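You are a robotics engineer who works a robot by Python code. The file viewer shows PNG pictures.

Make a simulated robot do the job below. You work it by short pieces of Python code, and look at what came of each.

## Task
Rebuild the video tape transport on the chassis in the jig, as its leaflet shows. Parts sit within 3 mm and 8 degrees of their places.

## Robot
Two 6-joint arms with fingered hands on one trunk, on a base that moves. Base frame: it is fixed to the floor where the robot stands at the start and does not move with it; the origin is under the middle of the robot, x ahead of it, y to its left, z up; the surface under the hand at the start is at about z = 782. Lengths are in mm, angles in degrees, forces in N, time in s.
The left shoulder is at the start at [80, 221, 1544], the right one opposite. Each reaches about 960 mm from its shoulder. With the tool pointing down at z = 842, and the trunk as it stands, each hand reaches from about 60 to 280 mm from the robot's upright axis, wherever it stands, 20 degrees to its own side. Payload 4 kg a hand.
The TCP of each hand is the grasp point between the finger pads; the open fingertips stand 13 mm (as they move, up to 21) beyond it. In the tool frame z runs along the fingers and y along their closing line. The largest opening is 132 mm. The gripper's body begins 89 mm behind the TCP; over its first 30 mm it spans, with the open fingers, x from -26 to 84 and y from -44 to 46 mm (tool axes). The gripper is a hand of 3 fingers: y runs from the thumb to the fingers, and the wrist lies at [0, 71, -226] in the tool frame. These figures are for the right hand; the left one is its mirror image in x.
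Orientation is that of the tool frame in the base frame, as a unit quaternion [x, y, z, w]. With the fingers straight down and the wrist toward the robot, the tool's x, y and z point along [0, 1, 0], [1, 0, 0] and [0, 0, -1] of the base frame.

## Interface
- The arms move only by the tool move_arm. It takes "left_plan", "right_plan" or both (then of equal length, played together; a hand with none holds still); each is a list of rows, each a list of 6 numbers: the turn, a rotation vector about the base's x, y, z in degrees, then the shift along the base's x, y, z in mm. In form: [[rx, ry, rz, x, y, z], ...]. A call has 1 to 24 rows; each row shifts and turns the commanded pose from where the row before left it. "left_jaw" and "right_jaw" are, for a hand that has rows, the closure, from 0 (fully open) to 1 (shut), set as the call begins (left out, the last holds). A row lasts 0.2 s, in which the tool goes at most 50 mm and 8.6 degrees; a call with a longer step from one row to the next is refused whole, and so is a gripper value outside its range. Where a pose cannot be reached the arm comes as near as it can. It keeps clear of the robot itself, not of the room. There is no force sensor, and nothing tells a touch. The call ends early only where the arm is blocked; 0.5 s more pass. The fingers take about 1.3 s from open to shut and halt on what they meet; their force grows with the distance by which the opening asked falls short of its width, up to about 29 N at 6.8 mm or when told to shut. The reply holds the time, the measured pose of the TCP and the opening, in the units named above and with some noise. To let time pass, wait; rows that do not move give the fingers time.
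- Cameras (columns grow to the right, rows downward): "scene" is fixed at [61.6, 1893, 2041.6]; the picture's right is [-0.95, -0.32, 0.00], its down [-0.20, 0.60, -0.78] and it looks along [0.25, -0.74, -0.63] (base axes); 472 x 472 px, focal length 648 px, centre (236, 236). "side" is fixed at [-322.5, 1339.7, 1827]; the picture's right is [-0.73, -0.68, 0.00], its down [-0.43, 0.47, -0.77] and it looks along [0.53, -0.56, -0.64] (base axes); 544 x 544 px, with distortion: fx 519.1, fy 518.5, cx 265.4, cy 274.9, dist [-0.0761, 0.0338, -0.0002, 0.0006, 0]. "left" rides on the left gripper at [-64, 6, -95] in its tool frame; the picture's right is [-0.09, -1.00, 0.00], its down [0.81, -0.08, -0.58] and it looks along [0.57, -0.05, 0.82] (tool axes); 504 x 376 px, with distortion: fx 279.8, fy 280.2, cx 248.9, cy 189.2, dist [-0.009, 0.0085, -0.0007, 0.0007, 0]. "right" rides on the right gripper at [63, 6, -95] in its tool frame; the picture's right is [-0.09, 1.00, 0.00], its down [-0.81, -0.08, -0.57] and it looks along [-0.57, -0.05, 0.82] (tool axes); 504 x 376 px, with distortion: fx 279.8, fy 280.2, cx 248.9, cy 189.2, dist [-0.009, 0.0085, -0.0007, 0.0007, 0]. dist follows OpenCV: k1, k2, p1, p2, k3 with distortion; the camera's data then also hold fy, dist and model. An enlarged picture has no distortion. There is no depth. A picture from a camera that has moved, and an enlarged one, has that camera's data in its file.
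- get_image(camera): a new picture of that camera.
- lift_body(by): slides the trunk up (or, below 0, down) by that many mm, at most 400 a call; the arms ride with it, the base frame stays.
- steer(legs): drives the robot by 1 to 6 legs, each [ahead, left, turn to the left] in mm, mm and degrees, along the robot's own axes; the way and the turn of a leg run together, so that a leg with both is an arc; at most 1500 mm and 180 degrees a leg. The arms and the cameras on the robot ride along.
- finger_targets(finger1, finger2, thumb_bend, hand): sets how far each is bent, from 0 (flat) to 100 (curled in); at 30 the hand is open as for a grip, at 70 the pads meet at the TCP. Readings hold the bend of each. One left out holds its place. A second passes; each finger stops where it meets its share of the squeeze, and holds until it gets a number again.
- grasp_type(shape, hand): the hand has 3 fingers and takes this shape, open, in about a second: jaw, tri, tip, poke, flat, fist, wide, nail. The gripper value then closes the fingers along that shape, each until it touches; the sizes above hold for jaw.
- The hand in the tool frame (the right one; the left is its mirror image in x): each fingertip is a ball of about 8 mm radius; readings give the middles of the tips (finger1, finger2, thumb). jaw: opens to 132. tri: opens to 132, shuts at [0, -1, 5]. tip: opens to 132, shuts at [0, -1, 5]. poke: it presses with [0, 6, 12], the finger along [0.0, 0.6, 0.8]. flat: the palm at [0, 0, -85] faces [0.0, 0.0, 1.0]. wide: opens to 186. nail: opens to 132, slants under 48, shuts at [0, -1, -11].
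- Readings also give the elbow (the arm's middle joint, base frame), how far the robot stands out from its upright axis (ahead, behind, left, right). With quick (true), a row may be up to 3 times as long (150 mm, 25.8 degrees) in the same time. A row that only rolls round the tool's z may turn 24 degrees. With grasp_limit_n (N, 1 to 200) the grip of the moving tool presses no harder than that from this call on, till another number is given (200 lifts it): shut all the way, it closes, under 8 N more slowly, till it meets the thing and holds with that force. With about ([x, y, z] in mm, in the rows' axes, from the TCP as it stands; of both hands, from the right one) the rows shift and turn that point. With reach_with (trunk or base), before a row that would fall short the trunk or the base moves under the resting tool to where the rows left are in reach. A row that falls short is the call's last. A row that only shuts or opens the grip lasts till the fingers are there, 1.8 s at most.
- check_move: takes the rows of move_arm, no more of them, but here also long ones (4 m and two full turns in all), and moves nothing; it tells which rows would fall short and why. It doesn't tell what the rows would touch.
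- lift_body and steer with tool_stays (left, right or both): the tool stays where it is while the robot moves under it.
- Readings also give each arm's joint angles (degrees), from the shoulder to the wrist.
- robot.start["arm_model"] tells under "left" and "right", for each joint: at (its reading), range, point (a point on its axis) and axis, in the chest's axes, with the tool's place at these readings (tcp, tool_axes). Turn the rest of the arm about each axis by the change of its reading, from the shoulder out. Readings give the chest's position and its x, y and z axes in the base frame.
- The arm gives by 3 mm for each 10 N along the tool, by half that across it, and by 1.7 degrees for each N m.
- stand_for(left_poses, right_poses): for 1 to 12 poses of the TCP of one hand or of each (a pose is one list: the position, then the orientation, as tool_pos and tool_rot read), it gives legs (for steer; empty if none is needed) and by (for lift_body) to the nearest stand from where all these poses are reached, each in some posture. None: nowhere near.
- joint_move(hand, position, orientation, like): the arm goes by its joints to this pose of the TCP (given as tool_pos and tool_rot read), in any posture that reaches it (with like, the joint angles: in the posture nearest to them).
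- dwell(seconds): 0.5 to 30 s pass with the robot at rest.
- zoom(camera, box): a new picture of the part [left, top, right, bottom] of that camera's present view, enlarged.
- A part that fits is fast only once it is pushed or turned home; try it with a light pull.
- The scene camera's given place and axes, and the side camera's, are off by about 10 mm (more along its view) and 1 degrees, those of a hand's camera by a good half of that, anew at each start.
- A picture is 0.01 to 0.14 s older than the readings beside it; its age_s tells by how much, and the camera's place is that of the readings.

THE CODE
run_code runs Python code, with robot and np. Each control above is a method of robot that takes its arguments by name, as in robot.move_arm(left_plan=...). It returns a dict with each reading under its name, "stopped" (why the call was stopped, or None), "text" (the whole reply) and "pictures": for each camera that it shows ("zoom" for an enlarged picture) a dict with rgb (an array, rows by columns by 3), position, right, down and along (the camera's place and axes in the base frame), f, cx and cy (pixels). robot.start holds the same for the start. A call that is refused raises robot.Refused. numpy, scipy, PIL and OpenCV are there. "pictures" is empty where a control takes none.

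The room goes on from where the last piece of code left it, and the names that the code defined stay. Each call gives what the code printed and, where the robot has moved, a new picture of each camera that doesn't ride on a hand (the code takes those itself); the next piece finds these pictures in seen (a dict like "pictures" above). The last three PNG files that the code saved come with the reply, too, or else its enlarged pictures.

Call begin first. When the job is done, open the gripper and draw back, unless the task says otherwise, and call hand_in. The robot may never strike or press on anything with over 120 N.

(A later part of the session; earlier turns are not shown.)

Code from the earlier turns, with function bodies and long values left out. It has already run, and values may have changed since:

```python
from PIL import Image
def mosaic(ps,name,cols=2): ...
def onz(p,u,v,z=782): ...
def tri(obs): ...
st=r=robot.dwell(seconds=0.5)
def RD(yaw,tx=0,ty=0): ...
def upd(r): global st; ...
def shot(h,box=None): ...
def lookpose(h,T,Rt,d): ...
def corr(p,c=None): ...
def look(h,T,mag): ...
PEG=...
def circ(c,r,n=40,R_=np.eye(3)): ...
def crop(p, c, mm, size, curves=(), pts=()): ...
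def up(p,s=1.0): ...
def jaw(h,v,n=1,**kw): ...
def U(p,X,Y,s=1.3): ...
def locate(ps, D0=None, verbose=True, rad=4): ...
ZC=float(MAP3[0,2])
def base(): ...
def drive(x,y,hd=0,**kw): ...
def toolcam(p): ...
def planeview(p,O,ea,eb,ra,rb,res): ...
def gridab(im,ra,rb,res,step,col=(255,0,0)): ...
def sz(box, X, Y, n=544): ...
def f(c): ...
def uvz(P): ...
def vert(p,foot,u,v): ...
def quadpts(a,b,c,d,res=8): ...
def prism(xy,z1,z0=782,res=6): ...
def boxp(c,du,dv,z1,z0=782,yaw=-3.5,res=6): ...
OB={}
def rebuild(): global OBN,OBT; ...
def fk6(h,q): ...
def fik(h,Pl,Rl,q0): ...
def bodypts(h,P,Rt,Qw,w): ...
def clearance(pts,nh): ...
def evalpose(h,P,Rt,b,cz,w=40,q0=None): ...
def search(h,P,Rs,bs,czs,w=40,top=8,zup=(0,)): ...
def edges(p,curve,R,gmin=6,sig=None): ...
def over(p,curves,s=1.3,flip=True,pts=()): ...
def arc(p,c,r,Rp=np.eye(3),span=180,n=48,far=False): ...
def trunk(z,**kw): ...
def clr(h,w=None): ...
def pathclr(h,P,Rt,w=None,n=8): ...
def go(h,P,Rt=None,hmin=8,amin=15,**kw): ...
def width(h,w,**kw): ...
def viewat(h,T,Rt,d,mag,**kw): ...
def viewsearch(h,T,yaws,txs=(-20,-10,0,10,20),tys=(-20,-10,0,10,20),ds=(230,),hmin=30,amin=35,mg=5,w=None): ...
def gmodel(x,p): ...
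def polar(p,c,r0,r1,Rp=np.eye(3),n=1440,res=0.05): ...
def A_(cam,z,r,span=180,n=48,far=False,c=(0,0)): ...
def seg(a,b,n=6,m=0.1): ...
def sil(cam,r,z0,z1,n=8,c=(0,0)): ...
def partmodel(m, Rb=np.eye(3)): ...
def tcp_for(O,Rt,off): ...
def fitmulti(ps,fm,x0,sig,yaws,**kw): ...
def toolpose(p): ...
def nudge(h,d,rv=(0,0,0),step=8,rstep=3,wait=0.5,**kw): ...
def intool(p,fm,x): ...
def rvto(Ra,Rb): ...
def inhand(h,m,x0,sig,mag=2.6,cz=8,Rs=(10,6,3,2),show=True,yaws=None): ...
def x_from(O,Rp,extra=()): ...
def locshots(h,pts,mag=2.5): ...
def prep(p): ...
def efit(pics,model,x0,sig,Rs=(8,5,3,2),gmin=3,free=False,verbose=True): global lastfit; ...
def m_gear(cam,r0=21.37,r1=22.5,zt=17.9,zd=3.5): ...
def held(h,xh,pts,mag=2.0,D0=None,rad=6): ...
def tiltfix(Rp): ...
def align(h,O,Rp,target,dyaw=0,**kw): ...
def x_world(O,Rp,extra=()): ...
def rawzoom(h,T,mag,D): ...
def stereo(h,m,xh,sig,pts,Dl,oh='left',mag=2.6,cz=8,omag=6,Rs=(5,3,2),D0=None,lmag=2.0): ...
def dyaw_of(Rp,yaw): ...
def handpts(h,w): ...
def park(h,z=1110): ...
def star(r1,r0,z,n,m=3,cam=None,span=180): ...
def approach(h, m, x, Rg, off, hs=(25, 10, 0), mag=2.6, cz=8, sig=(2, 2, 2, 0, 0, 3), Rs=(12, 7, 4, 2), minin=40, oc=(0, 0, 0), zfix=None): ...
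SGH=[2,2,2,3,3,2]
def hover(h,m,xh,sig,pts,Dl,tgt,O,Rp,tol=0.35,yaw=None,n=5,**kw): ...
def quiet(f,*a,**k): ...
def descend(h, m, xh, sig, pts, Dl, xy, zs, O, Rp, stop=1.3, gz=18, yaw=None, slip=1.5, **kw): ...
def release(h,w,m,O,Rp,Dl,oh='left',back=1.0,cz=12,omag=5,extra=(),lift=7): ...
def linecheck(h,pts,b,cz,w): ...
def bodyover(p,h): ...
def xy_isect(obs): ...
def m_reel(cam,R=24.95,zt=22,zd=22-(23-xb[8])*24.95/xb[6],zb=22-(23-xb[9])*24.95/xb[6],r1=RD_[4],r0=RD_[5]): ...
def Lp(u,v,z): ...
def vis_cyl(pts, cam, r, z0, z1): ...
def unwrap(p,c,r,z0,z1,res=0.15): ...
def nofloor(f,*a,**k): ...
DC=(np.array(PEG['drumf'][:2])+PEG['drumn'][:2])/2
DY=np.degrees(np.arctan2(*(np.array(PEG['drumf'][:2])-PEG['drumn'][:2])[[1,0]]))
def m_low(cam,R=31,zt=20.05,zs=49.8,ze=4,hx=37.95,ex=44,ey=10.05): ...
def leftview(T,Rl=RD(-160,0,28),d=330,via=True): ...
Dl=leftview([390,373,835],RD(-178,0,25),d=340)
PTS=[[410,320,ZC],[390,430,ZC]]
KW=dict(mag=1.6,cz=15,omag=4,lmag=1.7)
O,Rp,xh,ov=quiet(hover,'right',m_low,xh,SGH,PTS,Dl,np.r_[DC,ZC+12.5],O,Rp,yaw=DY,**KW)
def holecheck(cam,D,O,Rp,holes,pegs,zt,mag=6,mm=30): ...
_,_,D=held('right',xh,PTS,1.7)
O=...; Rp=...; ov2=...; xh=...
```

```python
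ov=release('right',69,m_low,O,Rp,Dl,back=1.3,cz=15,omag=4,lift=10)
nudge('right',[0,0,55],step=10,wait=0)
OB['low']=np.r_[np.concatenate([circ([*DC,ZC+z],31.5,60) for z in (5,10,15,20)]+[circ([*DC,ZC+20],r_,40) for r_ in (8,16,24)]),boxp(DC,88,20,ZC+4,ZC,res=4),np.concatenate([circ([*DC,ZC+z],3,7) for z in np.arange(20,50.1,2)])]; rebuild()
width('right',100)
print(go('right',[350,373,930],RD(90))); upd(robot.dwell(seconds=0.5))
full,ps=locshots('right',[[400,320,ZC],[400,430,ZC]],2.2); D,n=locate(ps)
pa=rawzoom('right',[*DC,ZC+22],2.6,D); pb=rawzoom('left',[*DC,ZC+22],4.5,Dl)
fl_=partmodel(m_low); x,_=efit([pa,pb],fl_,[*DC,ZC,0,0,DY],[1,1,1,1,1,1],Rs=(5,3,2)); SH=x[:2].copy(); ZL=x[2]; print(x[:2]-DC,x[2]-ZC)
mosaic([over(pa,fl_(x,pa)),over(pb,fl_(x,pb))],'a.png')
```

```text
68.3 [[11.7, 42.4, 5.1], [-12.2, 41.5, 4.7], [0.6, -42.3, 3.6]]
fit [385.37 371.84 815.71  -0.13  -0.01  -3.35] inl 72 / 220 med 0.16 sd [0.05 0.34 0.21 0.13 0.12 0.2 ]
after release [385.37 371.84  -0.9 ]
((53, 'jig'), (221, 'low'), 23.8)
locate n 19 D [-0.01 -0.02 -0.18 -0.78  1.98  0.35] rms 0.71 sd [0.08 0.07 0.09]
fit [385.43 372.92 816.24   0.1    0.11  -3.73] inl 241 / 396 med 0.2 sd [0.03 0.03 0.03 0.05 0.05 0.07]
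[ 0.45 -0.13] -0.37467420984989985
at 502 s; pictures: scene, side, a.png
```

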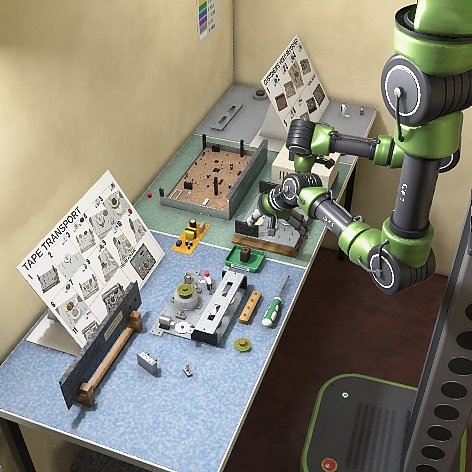

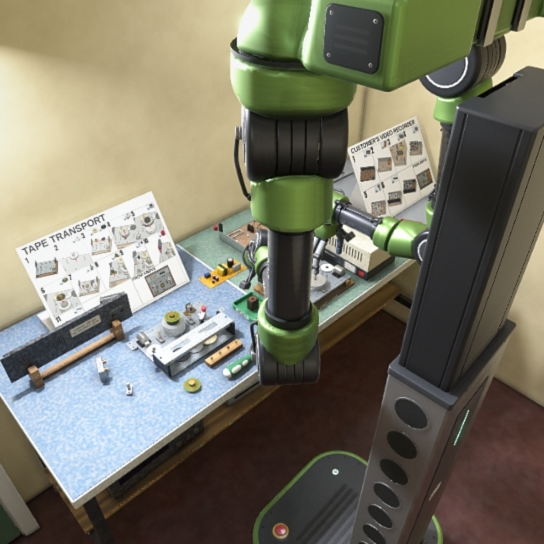

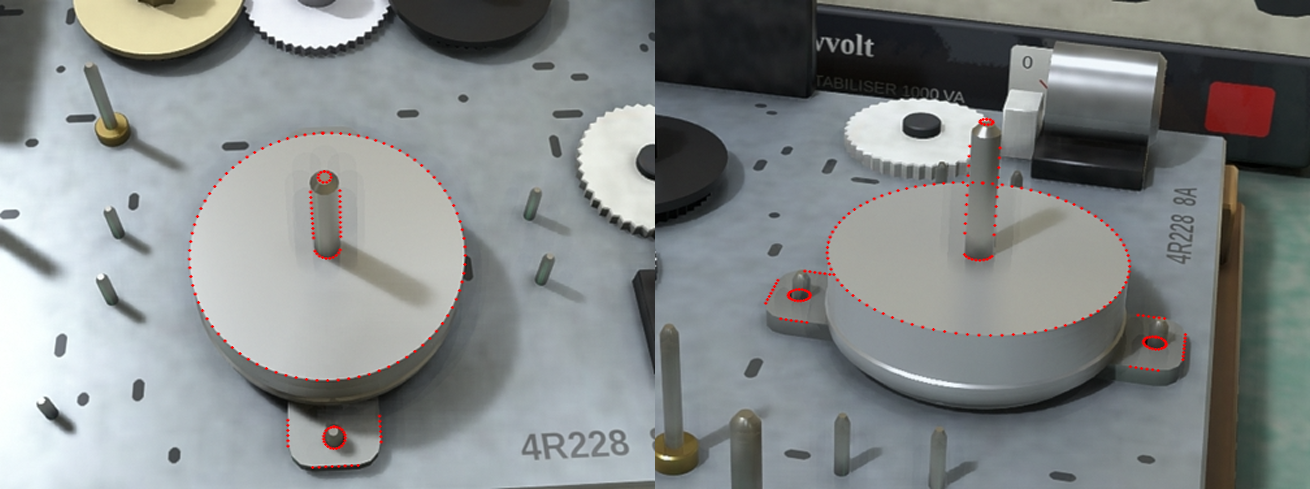

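```python
print(go('right',[400,373,1000],RD(92)))
b=base(); print(go('left',[b[0]+400,b[1]+110,1050],RD(-135,0,20)))
print(park('left'),park('right'))
def bodypts(h,P,Rt,Qw,w):
    hp=handpts(h,w); pts=[np.c_[P+hp[:,:3]@Rt.T,hp[:,3]]]
    t=np.linspace(0,1,10)[:,None]
    for a,b,rr in((Qw[1],Qw[2],np.full(10,65.)),(Qw[2],Qw[3],np.linspace(72,52,10)),(Qw[3],Qw[4],np.array([52,48,40,38,38,38,40,44,48,50.]))):
        pts.append(np.c_[a*(1-t)+b*t,rr])
    return np.concatenate(pts),len(hp)
Rs=[(y,RD(y)) for y in (20,30,40,50)]
_=search('right',[704,-428,798],Rs,[(x,y,0) for x in(180,200,220) for y in(-120,-60,0,60,120)],(1460,1500,1540,1583),w=72,zup=(0,50,100),top=12)
```

```text
((82, 'low'), (261, 'low'), 15.9)
((93, 'ref'), (287, 'ref'), 19.4)
((196, 'ref'), (389, 'ref'), 13.7) ((143, 'low'), (315, 'low'), 13.1)
26 40 (220, 0, 0) 1540 [ 19.  28.  32. -34. -84. -49.] 30.3 (13, 'wall') (29, 'leaf2')
24 40 (220, 120, 0) 1500 [ 32.  39.  20. -39. -78. -57.] 18.5 (13, 'wall') (34, 'leaf2')
20 40 (200, -60, 0) 1540 [ 12.  29.  30. -31. -87. -43.] 27.9 (13, 'wall') (30, 'leaf2')
19 30 (200, 60, 0) 1500 [ 25.  39.  20. -32. -85. -45.] 18.3 (22, 'wall') (32, 'wall')
18 30 (220, 0, 0) 1540 [ 20.  32.  24. -30. -86. -40.] 22.4 (22, 'wall') (32, 'wall')
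16 40 (220, -60, 0) 1540 [ 12.  23.  41. -31. -91. -45.] 24.4 (13, 'wall') (17, 'leaf2')
16 40 (200, 60, 0) 1500 [ 25.  33.  31. -36. -85. -55.] 29.0 (13, 'wall') (16, 'leaf2')
13 40 (180, 0, 0) 1500 [ 18.  32.  33. -33. -89. -50.] 25.7 (13, 'wall') (13, 'leaf2')
13 40 (180, 120, 0) 1460 [ 29.  44.  17. -38. -81. -57.] 15.4 (13, 'wall') (25, 'leaf2')
12 50 (180, -120, 0) 1540 [  4.  30.  29. -31. -86. -44.] 26.9 (6, 'wall') (27, 'leaf2')
12 50 (180, -60, 0) 1540 [ 11.  34.  22. -35. -80. -47.] 19.5 (6, 'wall') (36, 'leaf2')
12 50 (180, 60, 0) 1500 [ 23.  36.  26. -39. -78. -59.] 23.5 (6, 'wall') (22, 'leaf2')
at 509 s; pictures: scene, side
```

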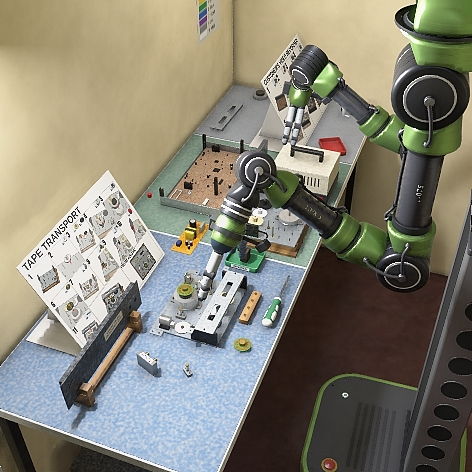

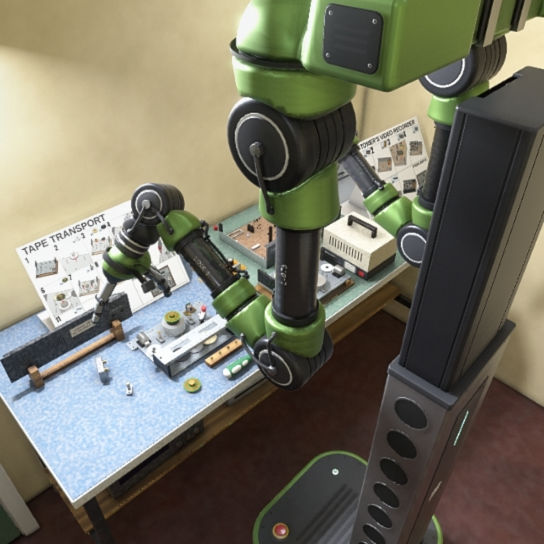

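```python
width('right',74)
drive(20,5); trunk(1583); drive(208,0)
print(go('left',[600,260,1120],RD(-140,0,25))); print(go('left',[660,150,1120],RD(-160,0,38)))
print(go('right',[720,-320,1110],RD(90))); print(go('right',[725,-325,1000],RD(78),step=25))
print(clr('right')); trunk(1537); print(clr('right'))
UD=[704,-428,795]
for o in viewsearch('right',UD,(30,50,70,90),txs=(-10,0,10,20),tys=(-10,0,10,20),ds=(230,),hmin=25,amin=28): print(o)
```

```text
base [20.8  5.1 -0.1] [22.3, 7.6, 1562.1]
chest [22.2, 5.0, 1579.8]
base [208.1   0.5   0.3] [207.3, 0.2, 1578.9]
((210, 'stab'), (224, 'stab'), 9.2)
((142, 'wall'), (237, 'stab'), 10.6)
((80, 'wall'), (86, 'wall'), 7.8)
((60, 'wall'), (66, 'wall'), 8.4)
((60, 'wall'), (70, 'wall'))
chest [209.2, 1.4, 1541.1]
((53, 'leaf2'), (71, 'wall'))
(50, 0, 10, 230, -47, 25, (36, 'wall'), (49, 'leaf2'), 7.7)
(50, 10, 0, 230, -59, 37, (45, 'leaf2'), (31, 'leaf2'), 7.2)
(70, 10, 10, 230, -46, 28, (39, 'leaf2'), (35, 'leaf2'), 14.7)
(90, 10, 20, 230, -40, 20, (26, 'wall'), (36, 'leaf2'), 22.5)
at 526 s; pictures: scene, side
```

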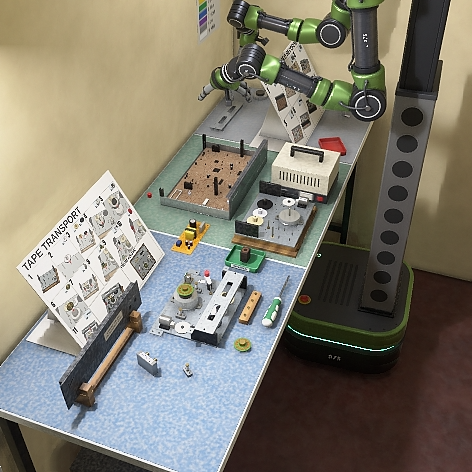

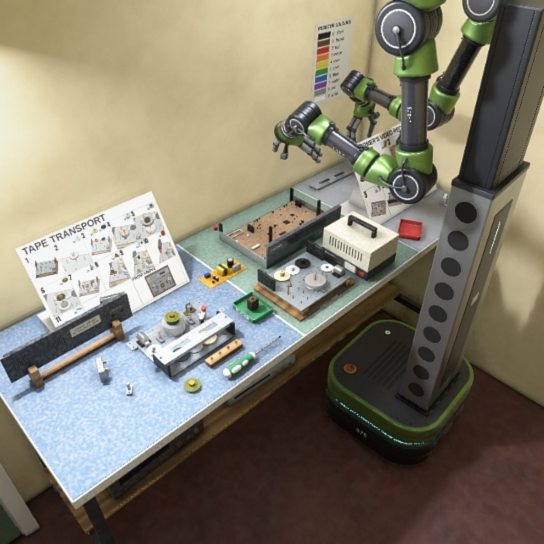

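```python
ud=[]
ud.append(viewat('right',UD,RD(85,10,18),230,3.4))
ud.append(viewat('right',UD,RD(50,10,0),230,3.4))
ud.append(corr(look('left',UD,6)))
mosaic([over(p,[]) for p in ud]+[up(shot('right'),1.3)],'a.png')
```

```text
((27, 'wall'), (38, 'leaf2'), 15.5)
((31, 'wall'), (31, 'leaf2'), 7.3)
at 531 s; pictures: scene, side, a.png
```

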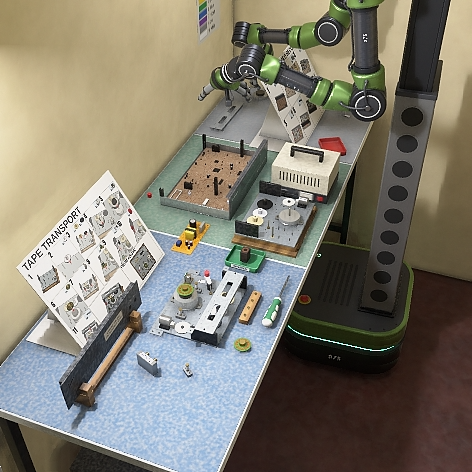

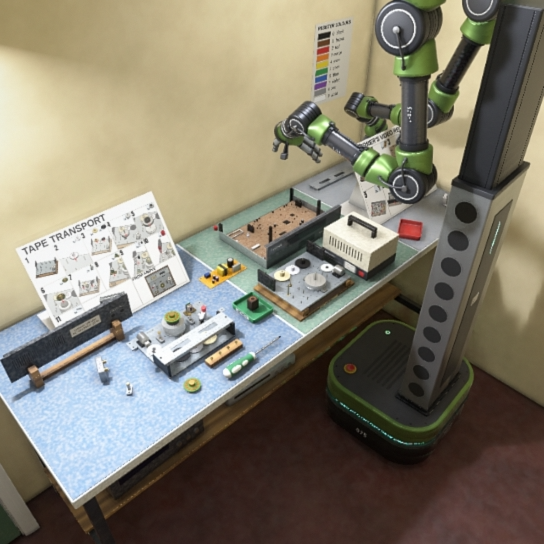

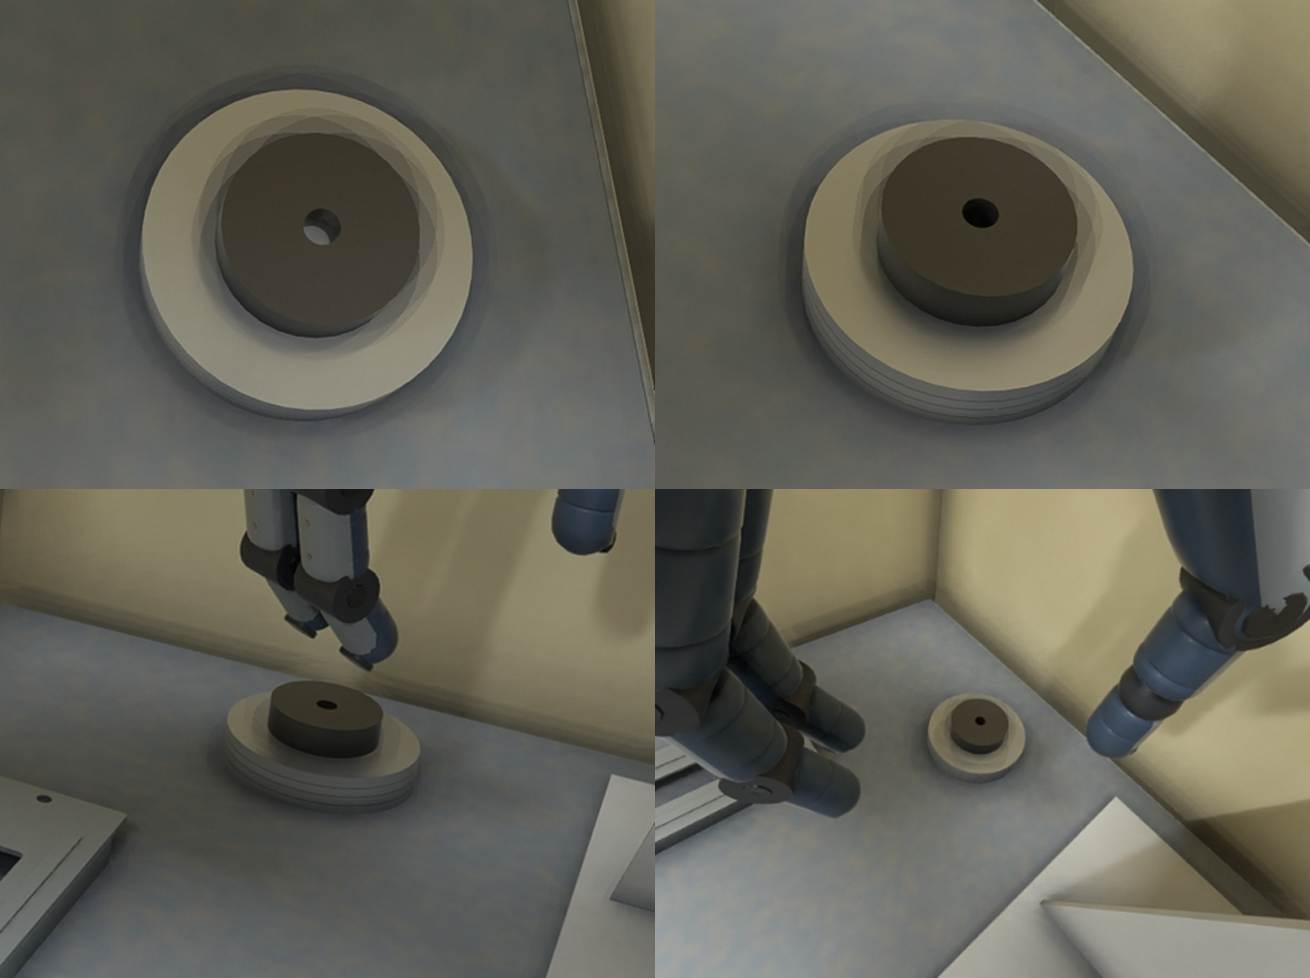

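```python
tp=tri([U(ud[0],322,227),U(ud[1],981,213),U(ud[2],326,704)]); print(tp)
def m_up(cam,R=31,zt=22,zd=12,rh=18,r0=3.35):
    return [A_(cam,zd,R,n=90),A_(cam,0,R,65,30),A_(cam,zt,rh,n=60),A_(cam,zt,r0,n=24),A_(cam,zd,rh,65,24)]
fu=partmodel(m_up)
x,ps=efit(ud[:2],fu,[tp[0][0],tp[0][1],tp[0][2]-22,0,0,0,31,22,12,18,3.35],[1,1,2,0,0,0,0,2,2,1,.3],Rs=(12,8,5,3,2),free=True)
UP=x.copy(); print('uv',uvz(x[:3]),'table edge',uvz(onz(*U(ud[0],597,0),782)),uvz(onz(*U(ud[0],652,420),782)),uvz(onz(*U(ud[1],1310-1,245),782)))
mosaic([over(p,fu(x,p)) for p in ps],'a.png')
```

```text
(array([ 704.44, -425.38,  805.94]), array([0.47, 0.36, 0.51]))
fit [ 704.74 -425.62  781.96    0.      0.      0.     31.     22.85   12.88   17.94    3.32] inl 370 / 456 med 0.08 sd [0.42 0.56 0.38 0.1  0.1  0.01]
uv [ 729.41 -381.8   781.96] table edge [ 785.08 -455.05  782.  ] [ 692.16 -448.88  782.  ] [ 693.48 -449.7   782.  ]
at 531 s; pictures: a.png
```

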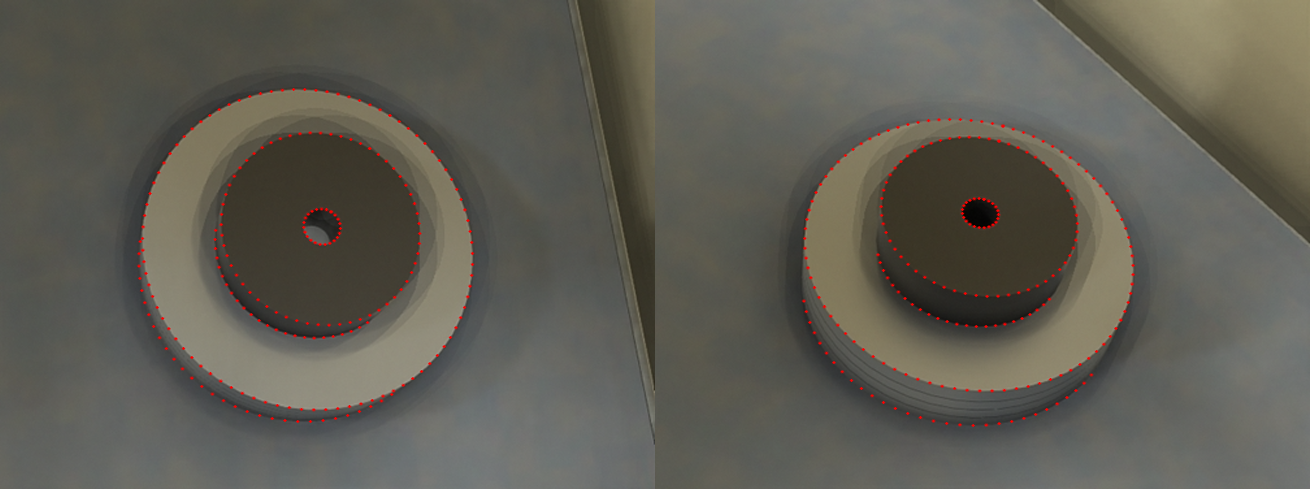

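```python
def m_up(cam,R=31,zt=22.95,zd=12.95,rh=17.95,r0=3.33):
    return [A_(cam,zd,R,n=90),A_(cam,0,R,65,30),A_(cam,zt,rh,n=60),A_(cam,zt,r0,n=24),A_(cam,zd,rh,65,24)]
x=UP[:6].copy(); Rg=RD(38); Pg=tcp_for(x[:3],Rg,[0,0.8,15.2])
print(pathclr('right',Pg+[0,0,55],Rg),evalpose('right',Pg,Rg,base(),st['chest position'][2],74))
print(go('right',Pg+[0,0,55],Rg,step=15,rstep=4)); upd(robot.dwell(seconds=0.5))
x,xh,ovs=approach('right',m_up,x,Rg,[0,0.8,15.2],hs=(28,10),cz=12,mag=1.7,sig=(1.5,1.5,1.5,0,0,0),Rs=(8,5,3,2))
print(clr('right'),st['right_joint angles'])
Image.fromarray(bodyover(corr(shot('left')),'right')).save('b.png')
mosaic(ovs[1:]+[up(shot('right'),1.3),up(look('left',UD,4),1.3)],'a.png')
```

```text
((17, 'wall'), (32, 'leaf2'), 8.4) {'q': array([ 19.28,  34.42,  19.47, -33.23, -80.48, -43.46]), 'mg': 17.5, 'hand': (17, 'wall'), 'arm': (38, 'wall'), 'elbow': array([ 518.69, -300.12, 1254.22])}
((17, 'wall'), (32, 'leaf2'), 8.4)
fit [ 705.33 -428.    781.63    0.      0.      0.  ] inl 176 / 228 med 0.1 sd [0.03 0.03 0.08]
   move [ -1.08  -0.77 -26.48] [0.12 0.11 0.03]
fit [ 705.36 -428.5   780.72    0.      0.      0.  ] inl 171 / 228 med 0.1 sd [0.02 0.03 0.06]
   move [  0.61  -0.16 -18.8 ] [ 0.1   0.16 -0.03]
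fit [ 705.64 -426.29  782.53    0.      0.      0.  ] inl 160 / 228 med 0.09 sd [0.02 0.03 0.05]
in tool [-0.64  0.22 24.47]
((16, 'wall'), (31, 'leaf2')) [19.7, 28.6, 0.0, 33.4, -32.5, -87.0, -48.3]
at 536 s; pictures: scene, side, b.png, a.png
```

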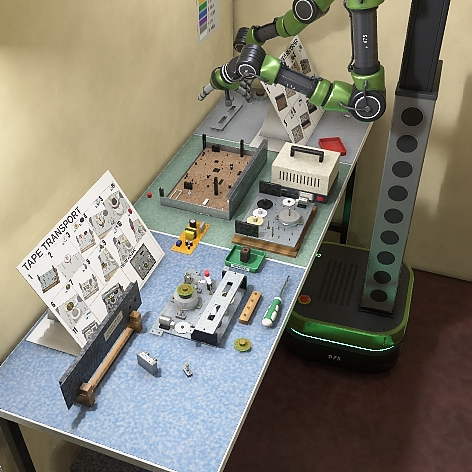

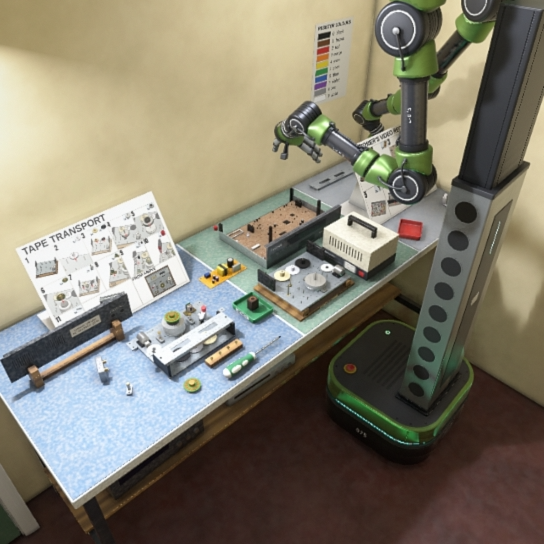

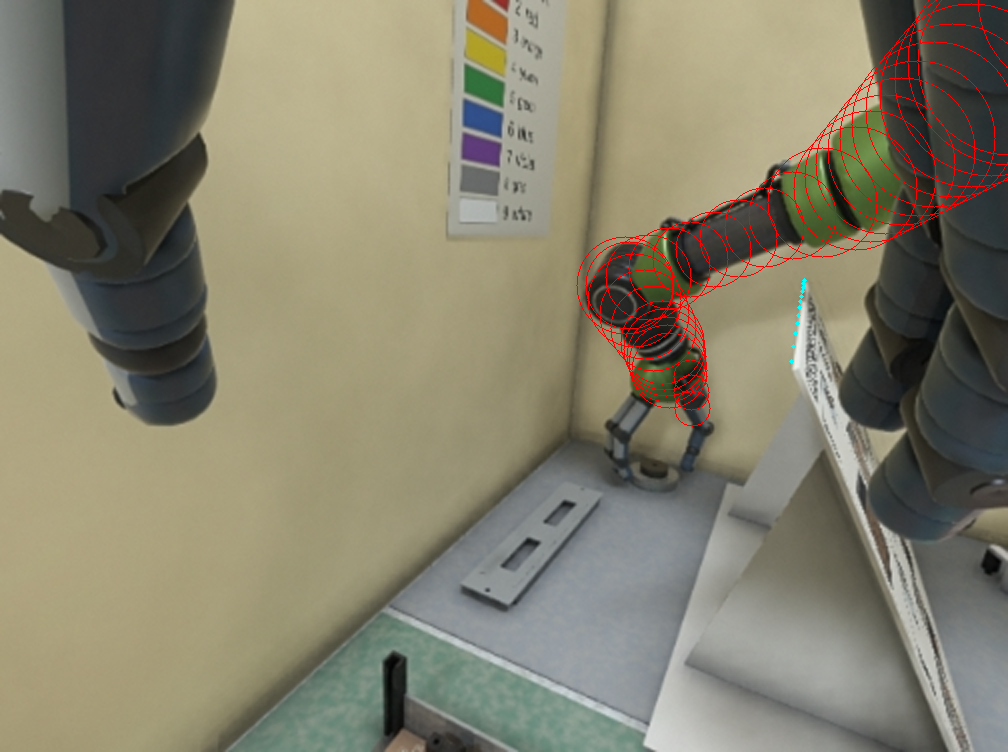

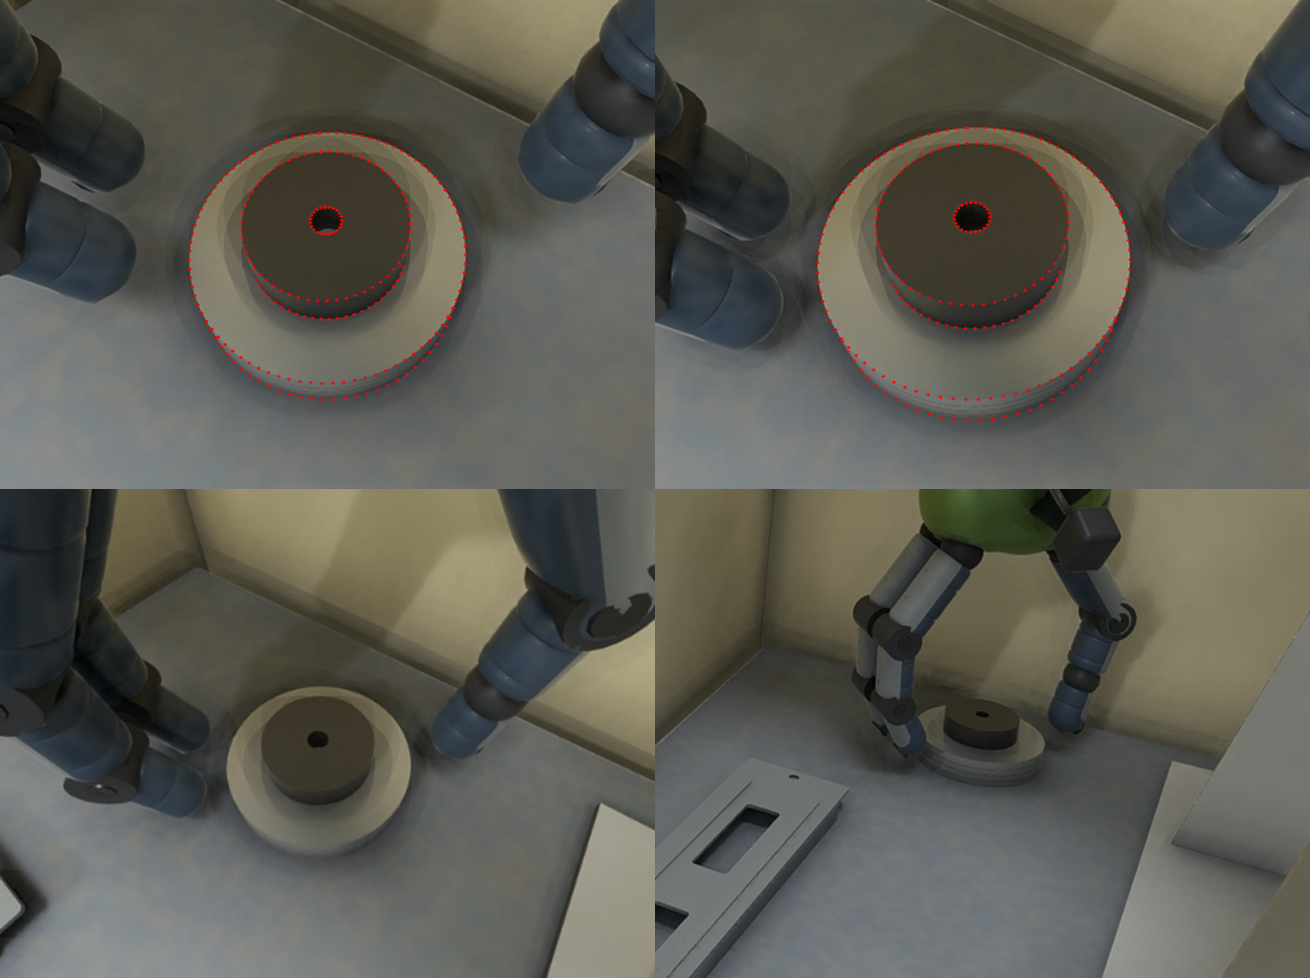

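```python
x,xh,ovs=approach('right',m_up,x,Rg,[0,0.8,15.2],hs=(1.5,0),cz=12,mag=1.7,sig=(1.5,1.5,1.5,0,0,0),Rs=(8,5,3,2))
SGR=[2,2,2,3,3,0]
if xh[2]>15.8: x,xh,ovs=approach('right',m_up,x,Rg,[0,0.8,15.2],hs=(0,),cz=12,mag=1.7,sig=(1.5,1.5,1.5,0,0,0),Rs=(8,5,3,2))
width('right',55,grasp_limit_n=7); jaw('right',1-55/132,n=3); print(st['right_gripper_width'],st['right_fingertips'])
jaw('right',1-54/132,n=5,grasp_limit_n=12); print(st['right_gripper_width'],st['right_fingertips'])
xh,o1=inhand('right',m_up,xh,SGR,mag=1.7,cz=12,Rs=(8,5,3,2))
nudge('right',[0,0,12],step=4); upd(robot.dwell(seconds=3))
xh,o2=inhand('right',m_up,xh,SGR,mag=1.7,cz=12,Rs=(8,5,3,2)); print(st['right_gripper_width'],st['right_fingertips'])
mosaic([o1,o2,up(look('left',UD,6),1.3)],'a.png')
```

```text
fit [ 705.63 -426.29  782.52    0.      0.      0.  ] inl 156 / 228 med 0.09 sd [0.02 0.03 0.05]
   move [-0.1  -0.68 -7.79] [-0.43 -0.05  0.05]
fit [ 705.05 -426.7   781.78    0.      0.      0.  ] inl 149 / 228 med 0.1 sd [0.02 0.03 0.05]
   move [-0.17  0.4  -1.06] [ 0.08 -0.12 -0.06]
fit [ 704.65 -427.18  781.52    0.      0.      0.  ] inl 170 / 228 med 0.11 sd [0.02 0.03 0.04]
in tool [ 0.23  0.94 15.08]
56.0 [[12.3, 38.0, 4.8], [-11.7, 36.2, 4.9], [-0.3, -35.5, 4.1]]
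55.4 [[12.3, 38.0, 4.8], [-11.7, 36.2, 4.9], [-0.3, -35.5, 4.1]]
fit [   0.44    0.62   15.01    0.25    0.04 -127.91] inl 164 / 228 med 0.09 sd [0.05 0.03 0.06 0.09 0.08]
fit [   0.38    0.62   15.1     0.36    0.22 -127.91] inl 181 / 228 med 0.09 sd [0.04 0.02 0.05 0.08 0.07]
55.4 [[12.3, 38.0, 4.8], [-11.7, 36.2, 4.9], [-0.3, -35.5, 4.1]]
at 547 s; pictures: scene, side, a.png
```

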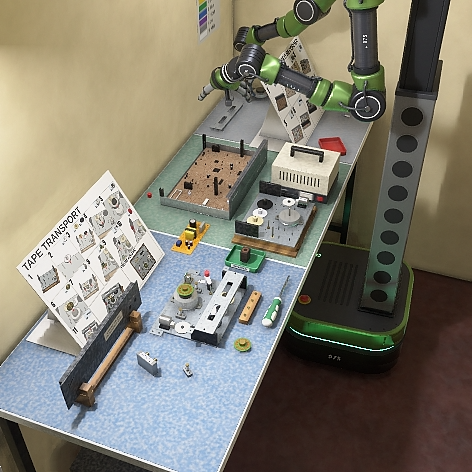

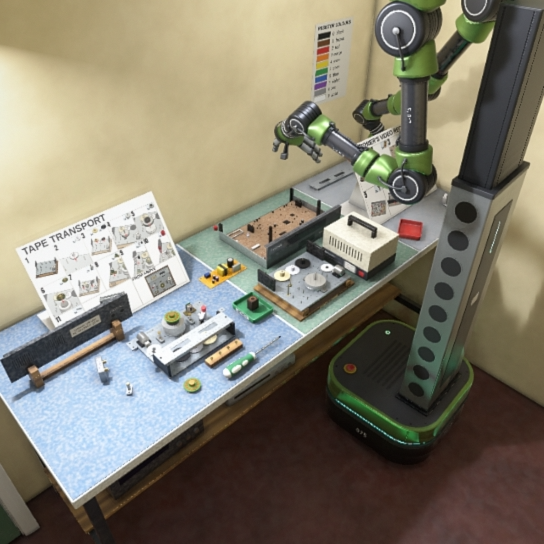

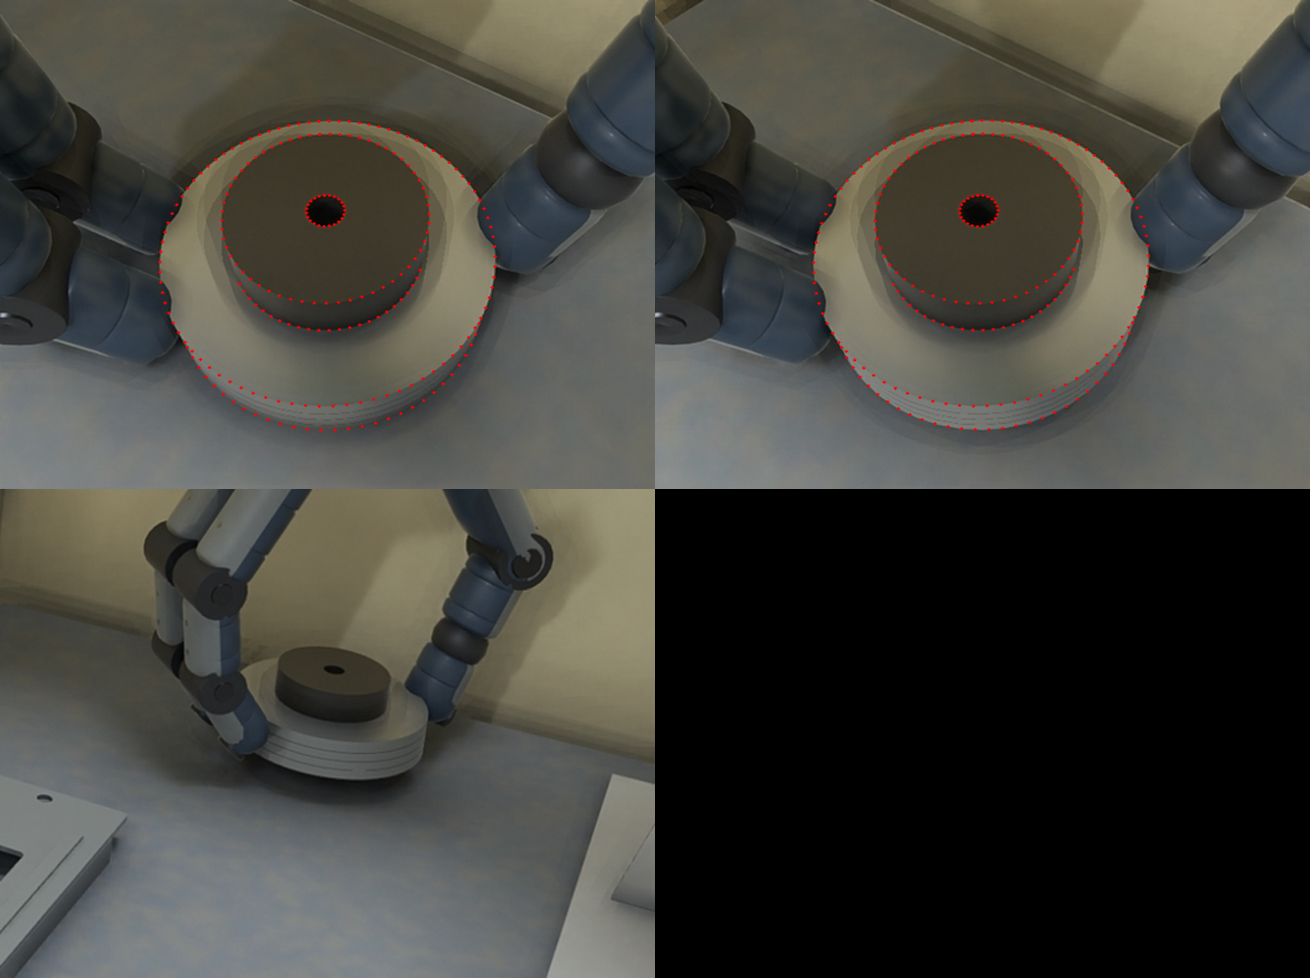

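```python
print(go('right',[708,-415,860],RD(42),step=15)); print(go('right',[725,-345,930],RD(72),step=18,rstep=5))
trunk(1581); print(go('right',[722,-320,1030],RD(85),step=20)); print(go('right',[715,-310,1120],RD(92),step=20)); print(go('right',[620,-290,1130],RD(98),step=25))
xh,o2=inhand('right',m_up,xh,SGR,mag=1.7,cz=12,Rs=(8,5,3,2))
print(go('left',[600,250,1130],RD(-135,0,20))); print(park('left'))
drive(20,250); trunk(1560); drive(-20,660)
print(go('right',[385,373,990],RD(95),step=25)); print(go('right',[385,373,915],RD(90),step=20))
Dl=leftview([390,373,850],RD(-178,0,25),d=350)
xh,o3=inhand('right',m_up,xh,SGR,mag=1.7,cz=12,Rs=(8,5,3,2))
PTS=[[410,310,ZC],[400,440,ZC]]; KW=dict(mag=1.7,cz=12,omag=4,lmag=1.7)
O,Rp,xh,ov,pb=stereo('right',m_up,xh,SGR,PTS,Dl,**KW); print(O,tiltfix(Rp),xh)
mosaic(ov+[up(shot('right'),1.3),up(shot('left'),1.3)],'a.png')
```

```text
((17, 'wall'), (33, 'leaf2'), 17.0)
((34, 'wall'), (40, 'wall'), 15.4)
chest [208.7, 1.4, 1580.3]
((54, 'wall'), (60, 'wall'), 14.6)
((74, 'wall'), (80, 'wall'), 6.8)
((67, 'leaf2'), (107, 'wall'), 5.4)
fit [   0.26    0.57   15.28    0.34    0.41 -127.91] inl 156 / 228 med 0.08 sd [0.04 0.03 0.05 0.1  0.07]
((153, 'wall'), (242, 'stab'), 7.7)
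((223, 'stab'), (221, 'stab'), 8.2)
base [ 19.3 251.4  -0.4] [25.8, 251.0, 1580.4]
chest [25.7, 252.9, 1560.8]
base [-17.6 658.2  -0.4] [-13.9, 656.2, 1562.0]
((114, 'low'), (304, 'low'), 7.5)
((46, 'low'), (232, 'low'), 19.1)
((196, 'ref'), (391, 'ref'), 12.3)
((106, 'ref'), (291, 'ref'), 16.6)
locate n 16 D [-0.12  0.17 -0.04  0.06  0.06 -0.27] rms 0.67 sd [0.1  0.07 0.11]
fit [   0.17    0.48   15.28    0.38    0.64 -127.91] inl 137 / 228 med 0.14 sd [0.04 0.03 0.05 0.1  0.09]
locate n 5 D [ 0.13  0.04 -0.13 -1.    1.93  0.92] rms 0.29 sd [0.29 0.14 0.1 ]
fit [382.71 373.02 900.61  -0.33  -0.63  51.93] inl 140 / 228 med 0.13 sd [0.04 0.03 0.05 0.11 0.09]
fit [382.55 373.02 900.81  -0.31  -0.41  51.93] inl 160 / 456 med 0.21 sd [0.04 0.03 0.04 0.09 0.09]
[382.55 373.02 900.81] [ 0.31  0.41 -0.  ] [   0.33    0.49   15.09    0.38    0.42 -127.91]
at 574 s; pictures: scene, side, a.png
```

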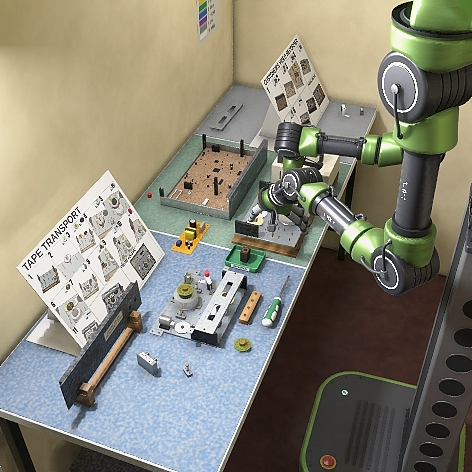

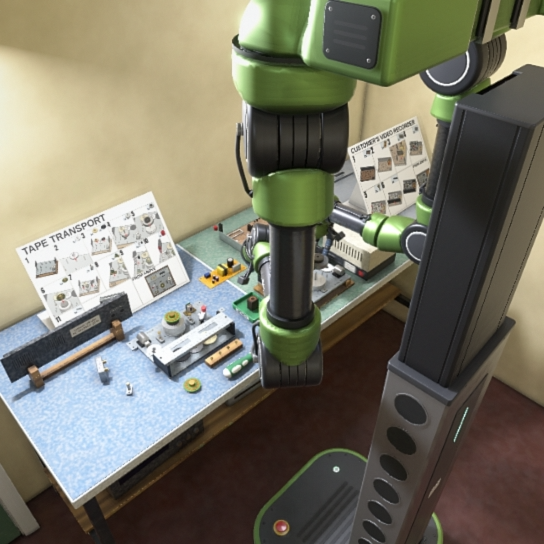

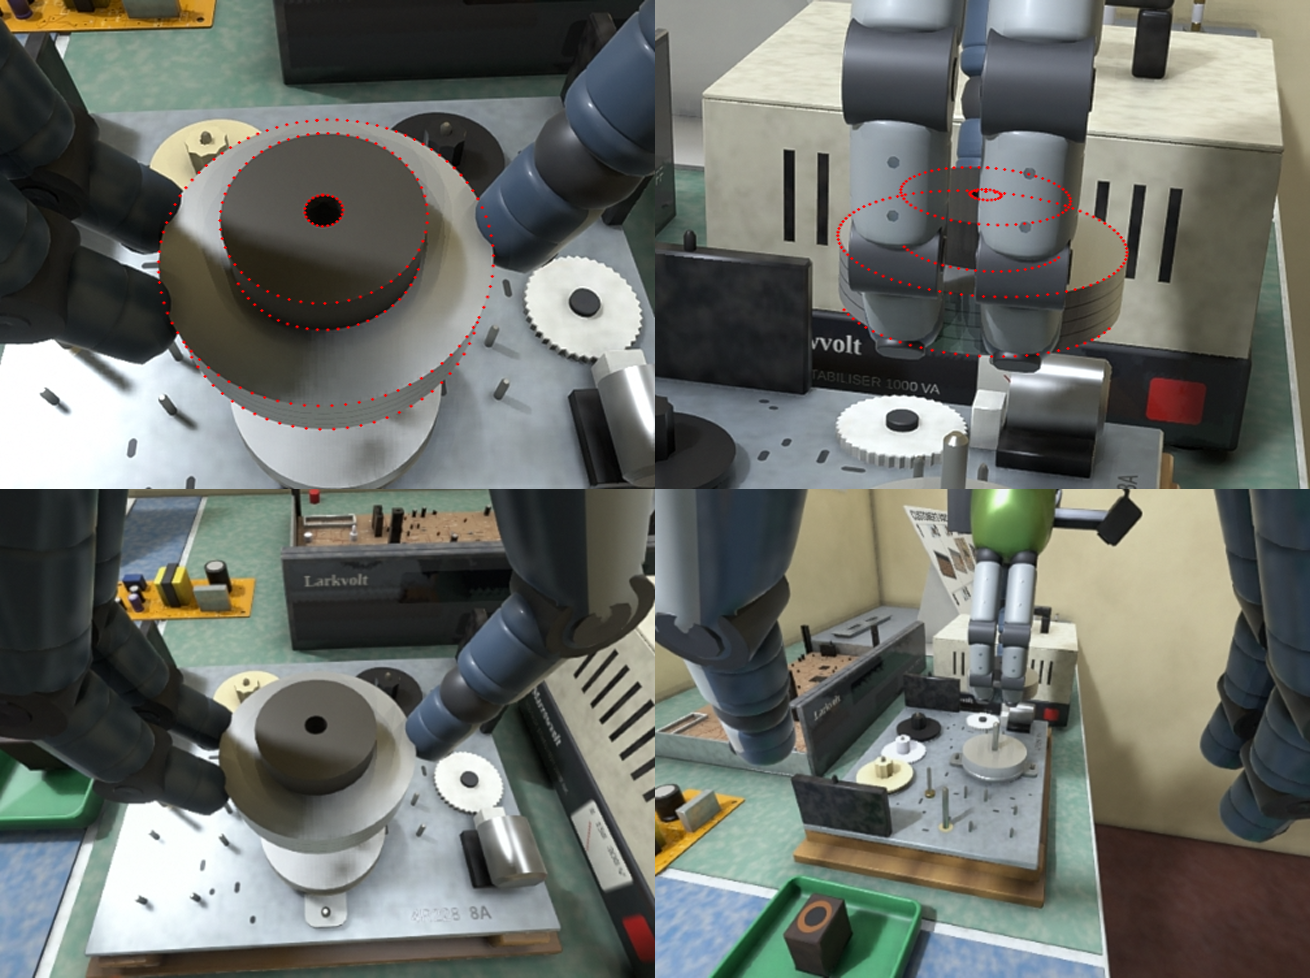

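```python
PTS=[[420,310,ZC],[365,425,ZC]]; KW=dict(mag=1.7,cz=8,omag=4,lmag=1.9)
O,Rp,xh,ov=quiet(hover,'right',m_up,xh,SGR,PTS,Dl,np.r_[SH,ZC+58],O,Rp,n=1,**KW)
O,Rp,xh,ov=quiet(hover,'right',m_up,xh,SGR,PTS,Dl,np.r_[SH,ZC+52.3],O,Rp,**KW)
p=rawzoom('left',[*SH,ZC+48],5,Dl)
mosaic(ov+[over(p,[circ([*SH,ZC+49.5],1.3,12),circ([*SH,ZC+19.7],3,16),circ([*SH,ZC+19.7],31,60),circ(O,31,60)])],'a.png')
```

```text
>> hover err [-0.54  0.8   0.65] tilt [-0.32  0.27] dyaw 0 | inl 179 / 456 med 0.19 | ['locate n 5 ']
>> hover err [-0.13  0.68 -0.98] tilt [-0.24  0.21] dyaw 0 | inl 173 / 456 med 0.15 | ['locate n 6 ']
>> hover err [-0.71 -0.5   0.39] tilt [ 0.48 -0.71] dyaw 0 | inl 183 / 456 med 0.17 | ['locate n 5 ']
>> hover err [ 0.76 -0.48  0.51] tilt [-0.31  0.08] dyaw 0 | inl 193 / 456 med 0.18 | ['locate n 5 ']
>> hover err [ 0.45  0.8  -1.8 ] tilt [-0.02  0.52] dyaw 0 | inl 159 / 456 med 0.14 | ['locate n 5 ']
>> hover err [-1.18 -0.61  0.75] tilt [ 0.38 -0.45] dyaw 0 | inl 188 / 456 med 0.18 | ['locate n 5 ']
at 582 s; pictures: scene, side, a.png
```

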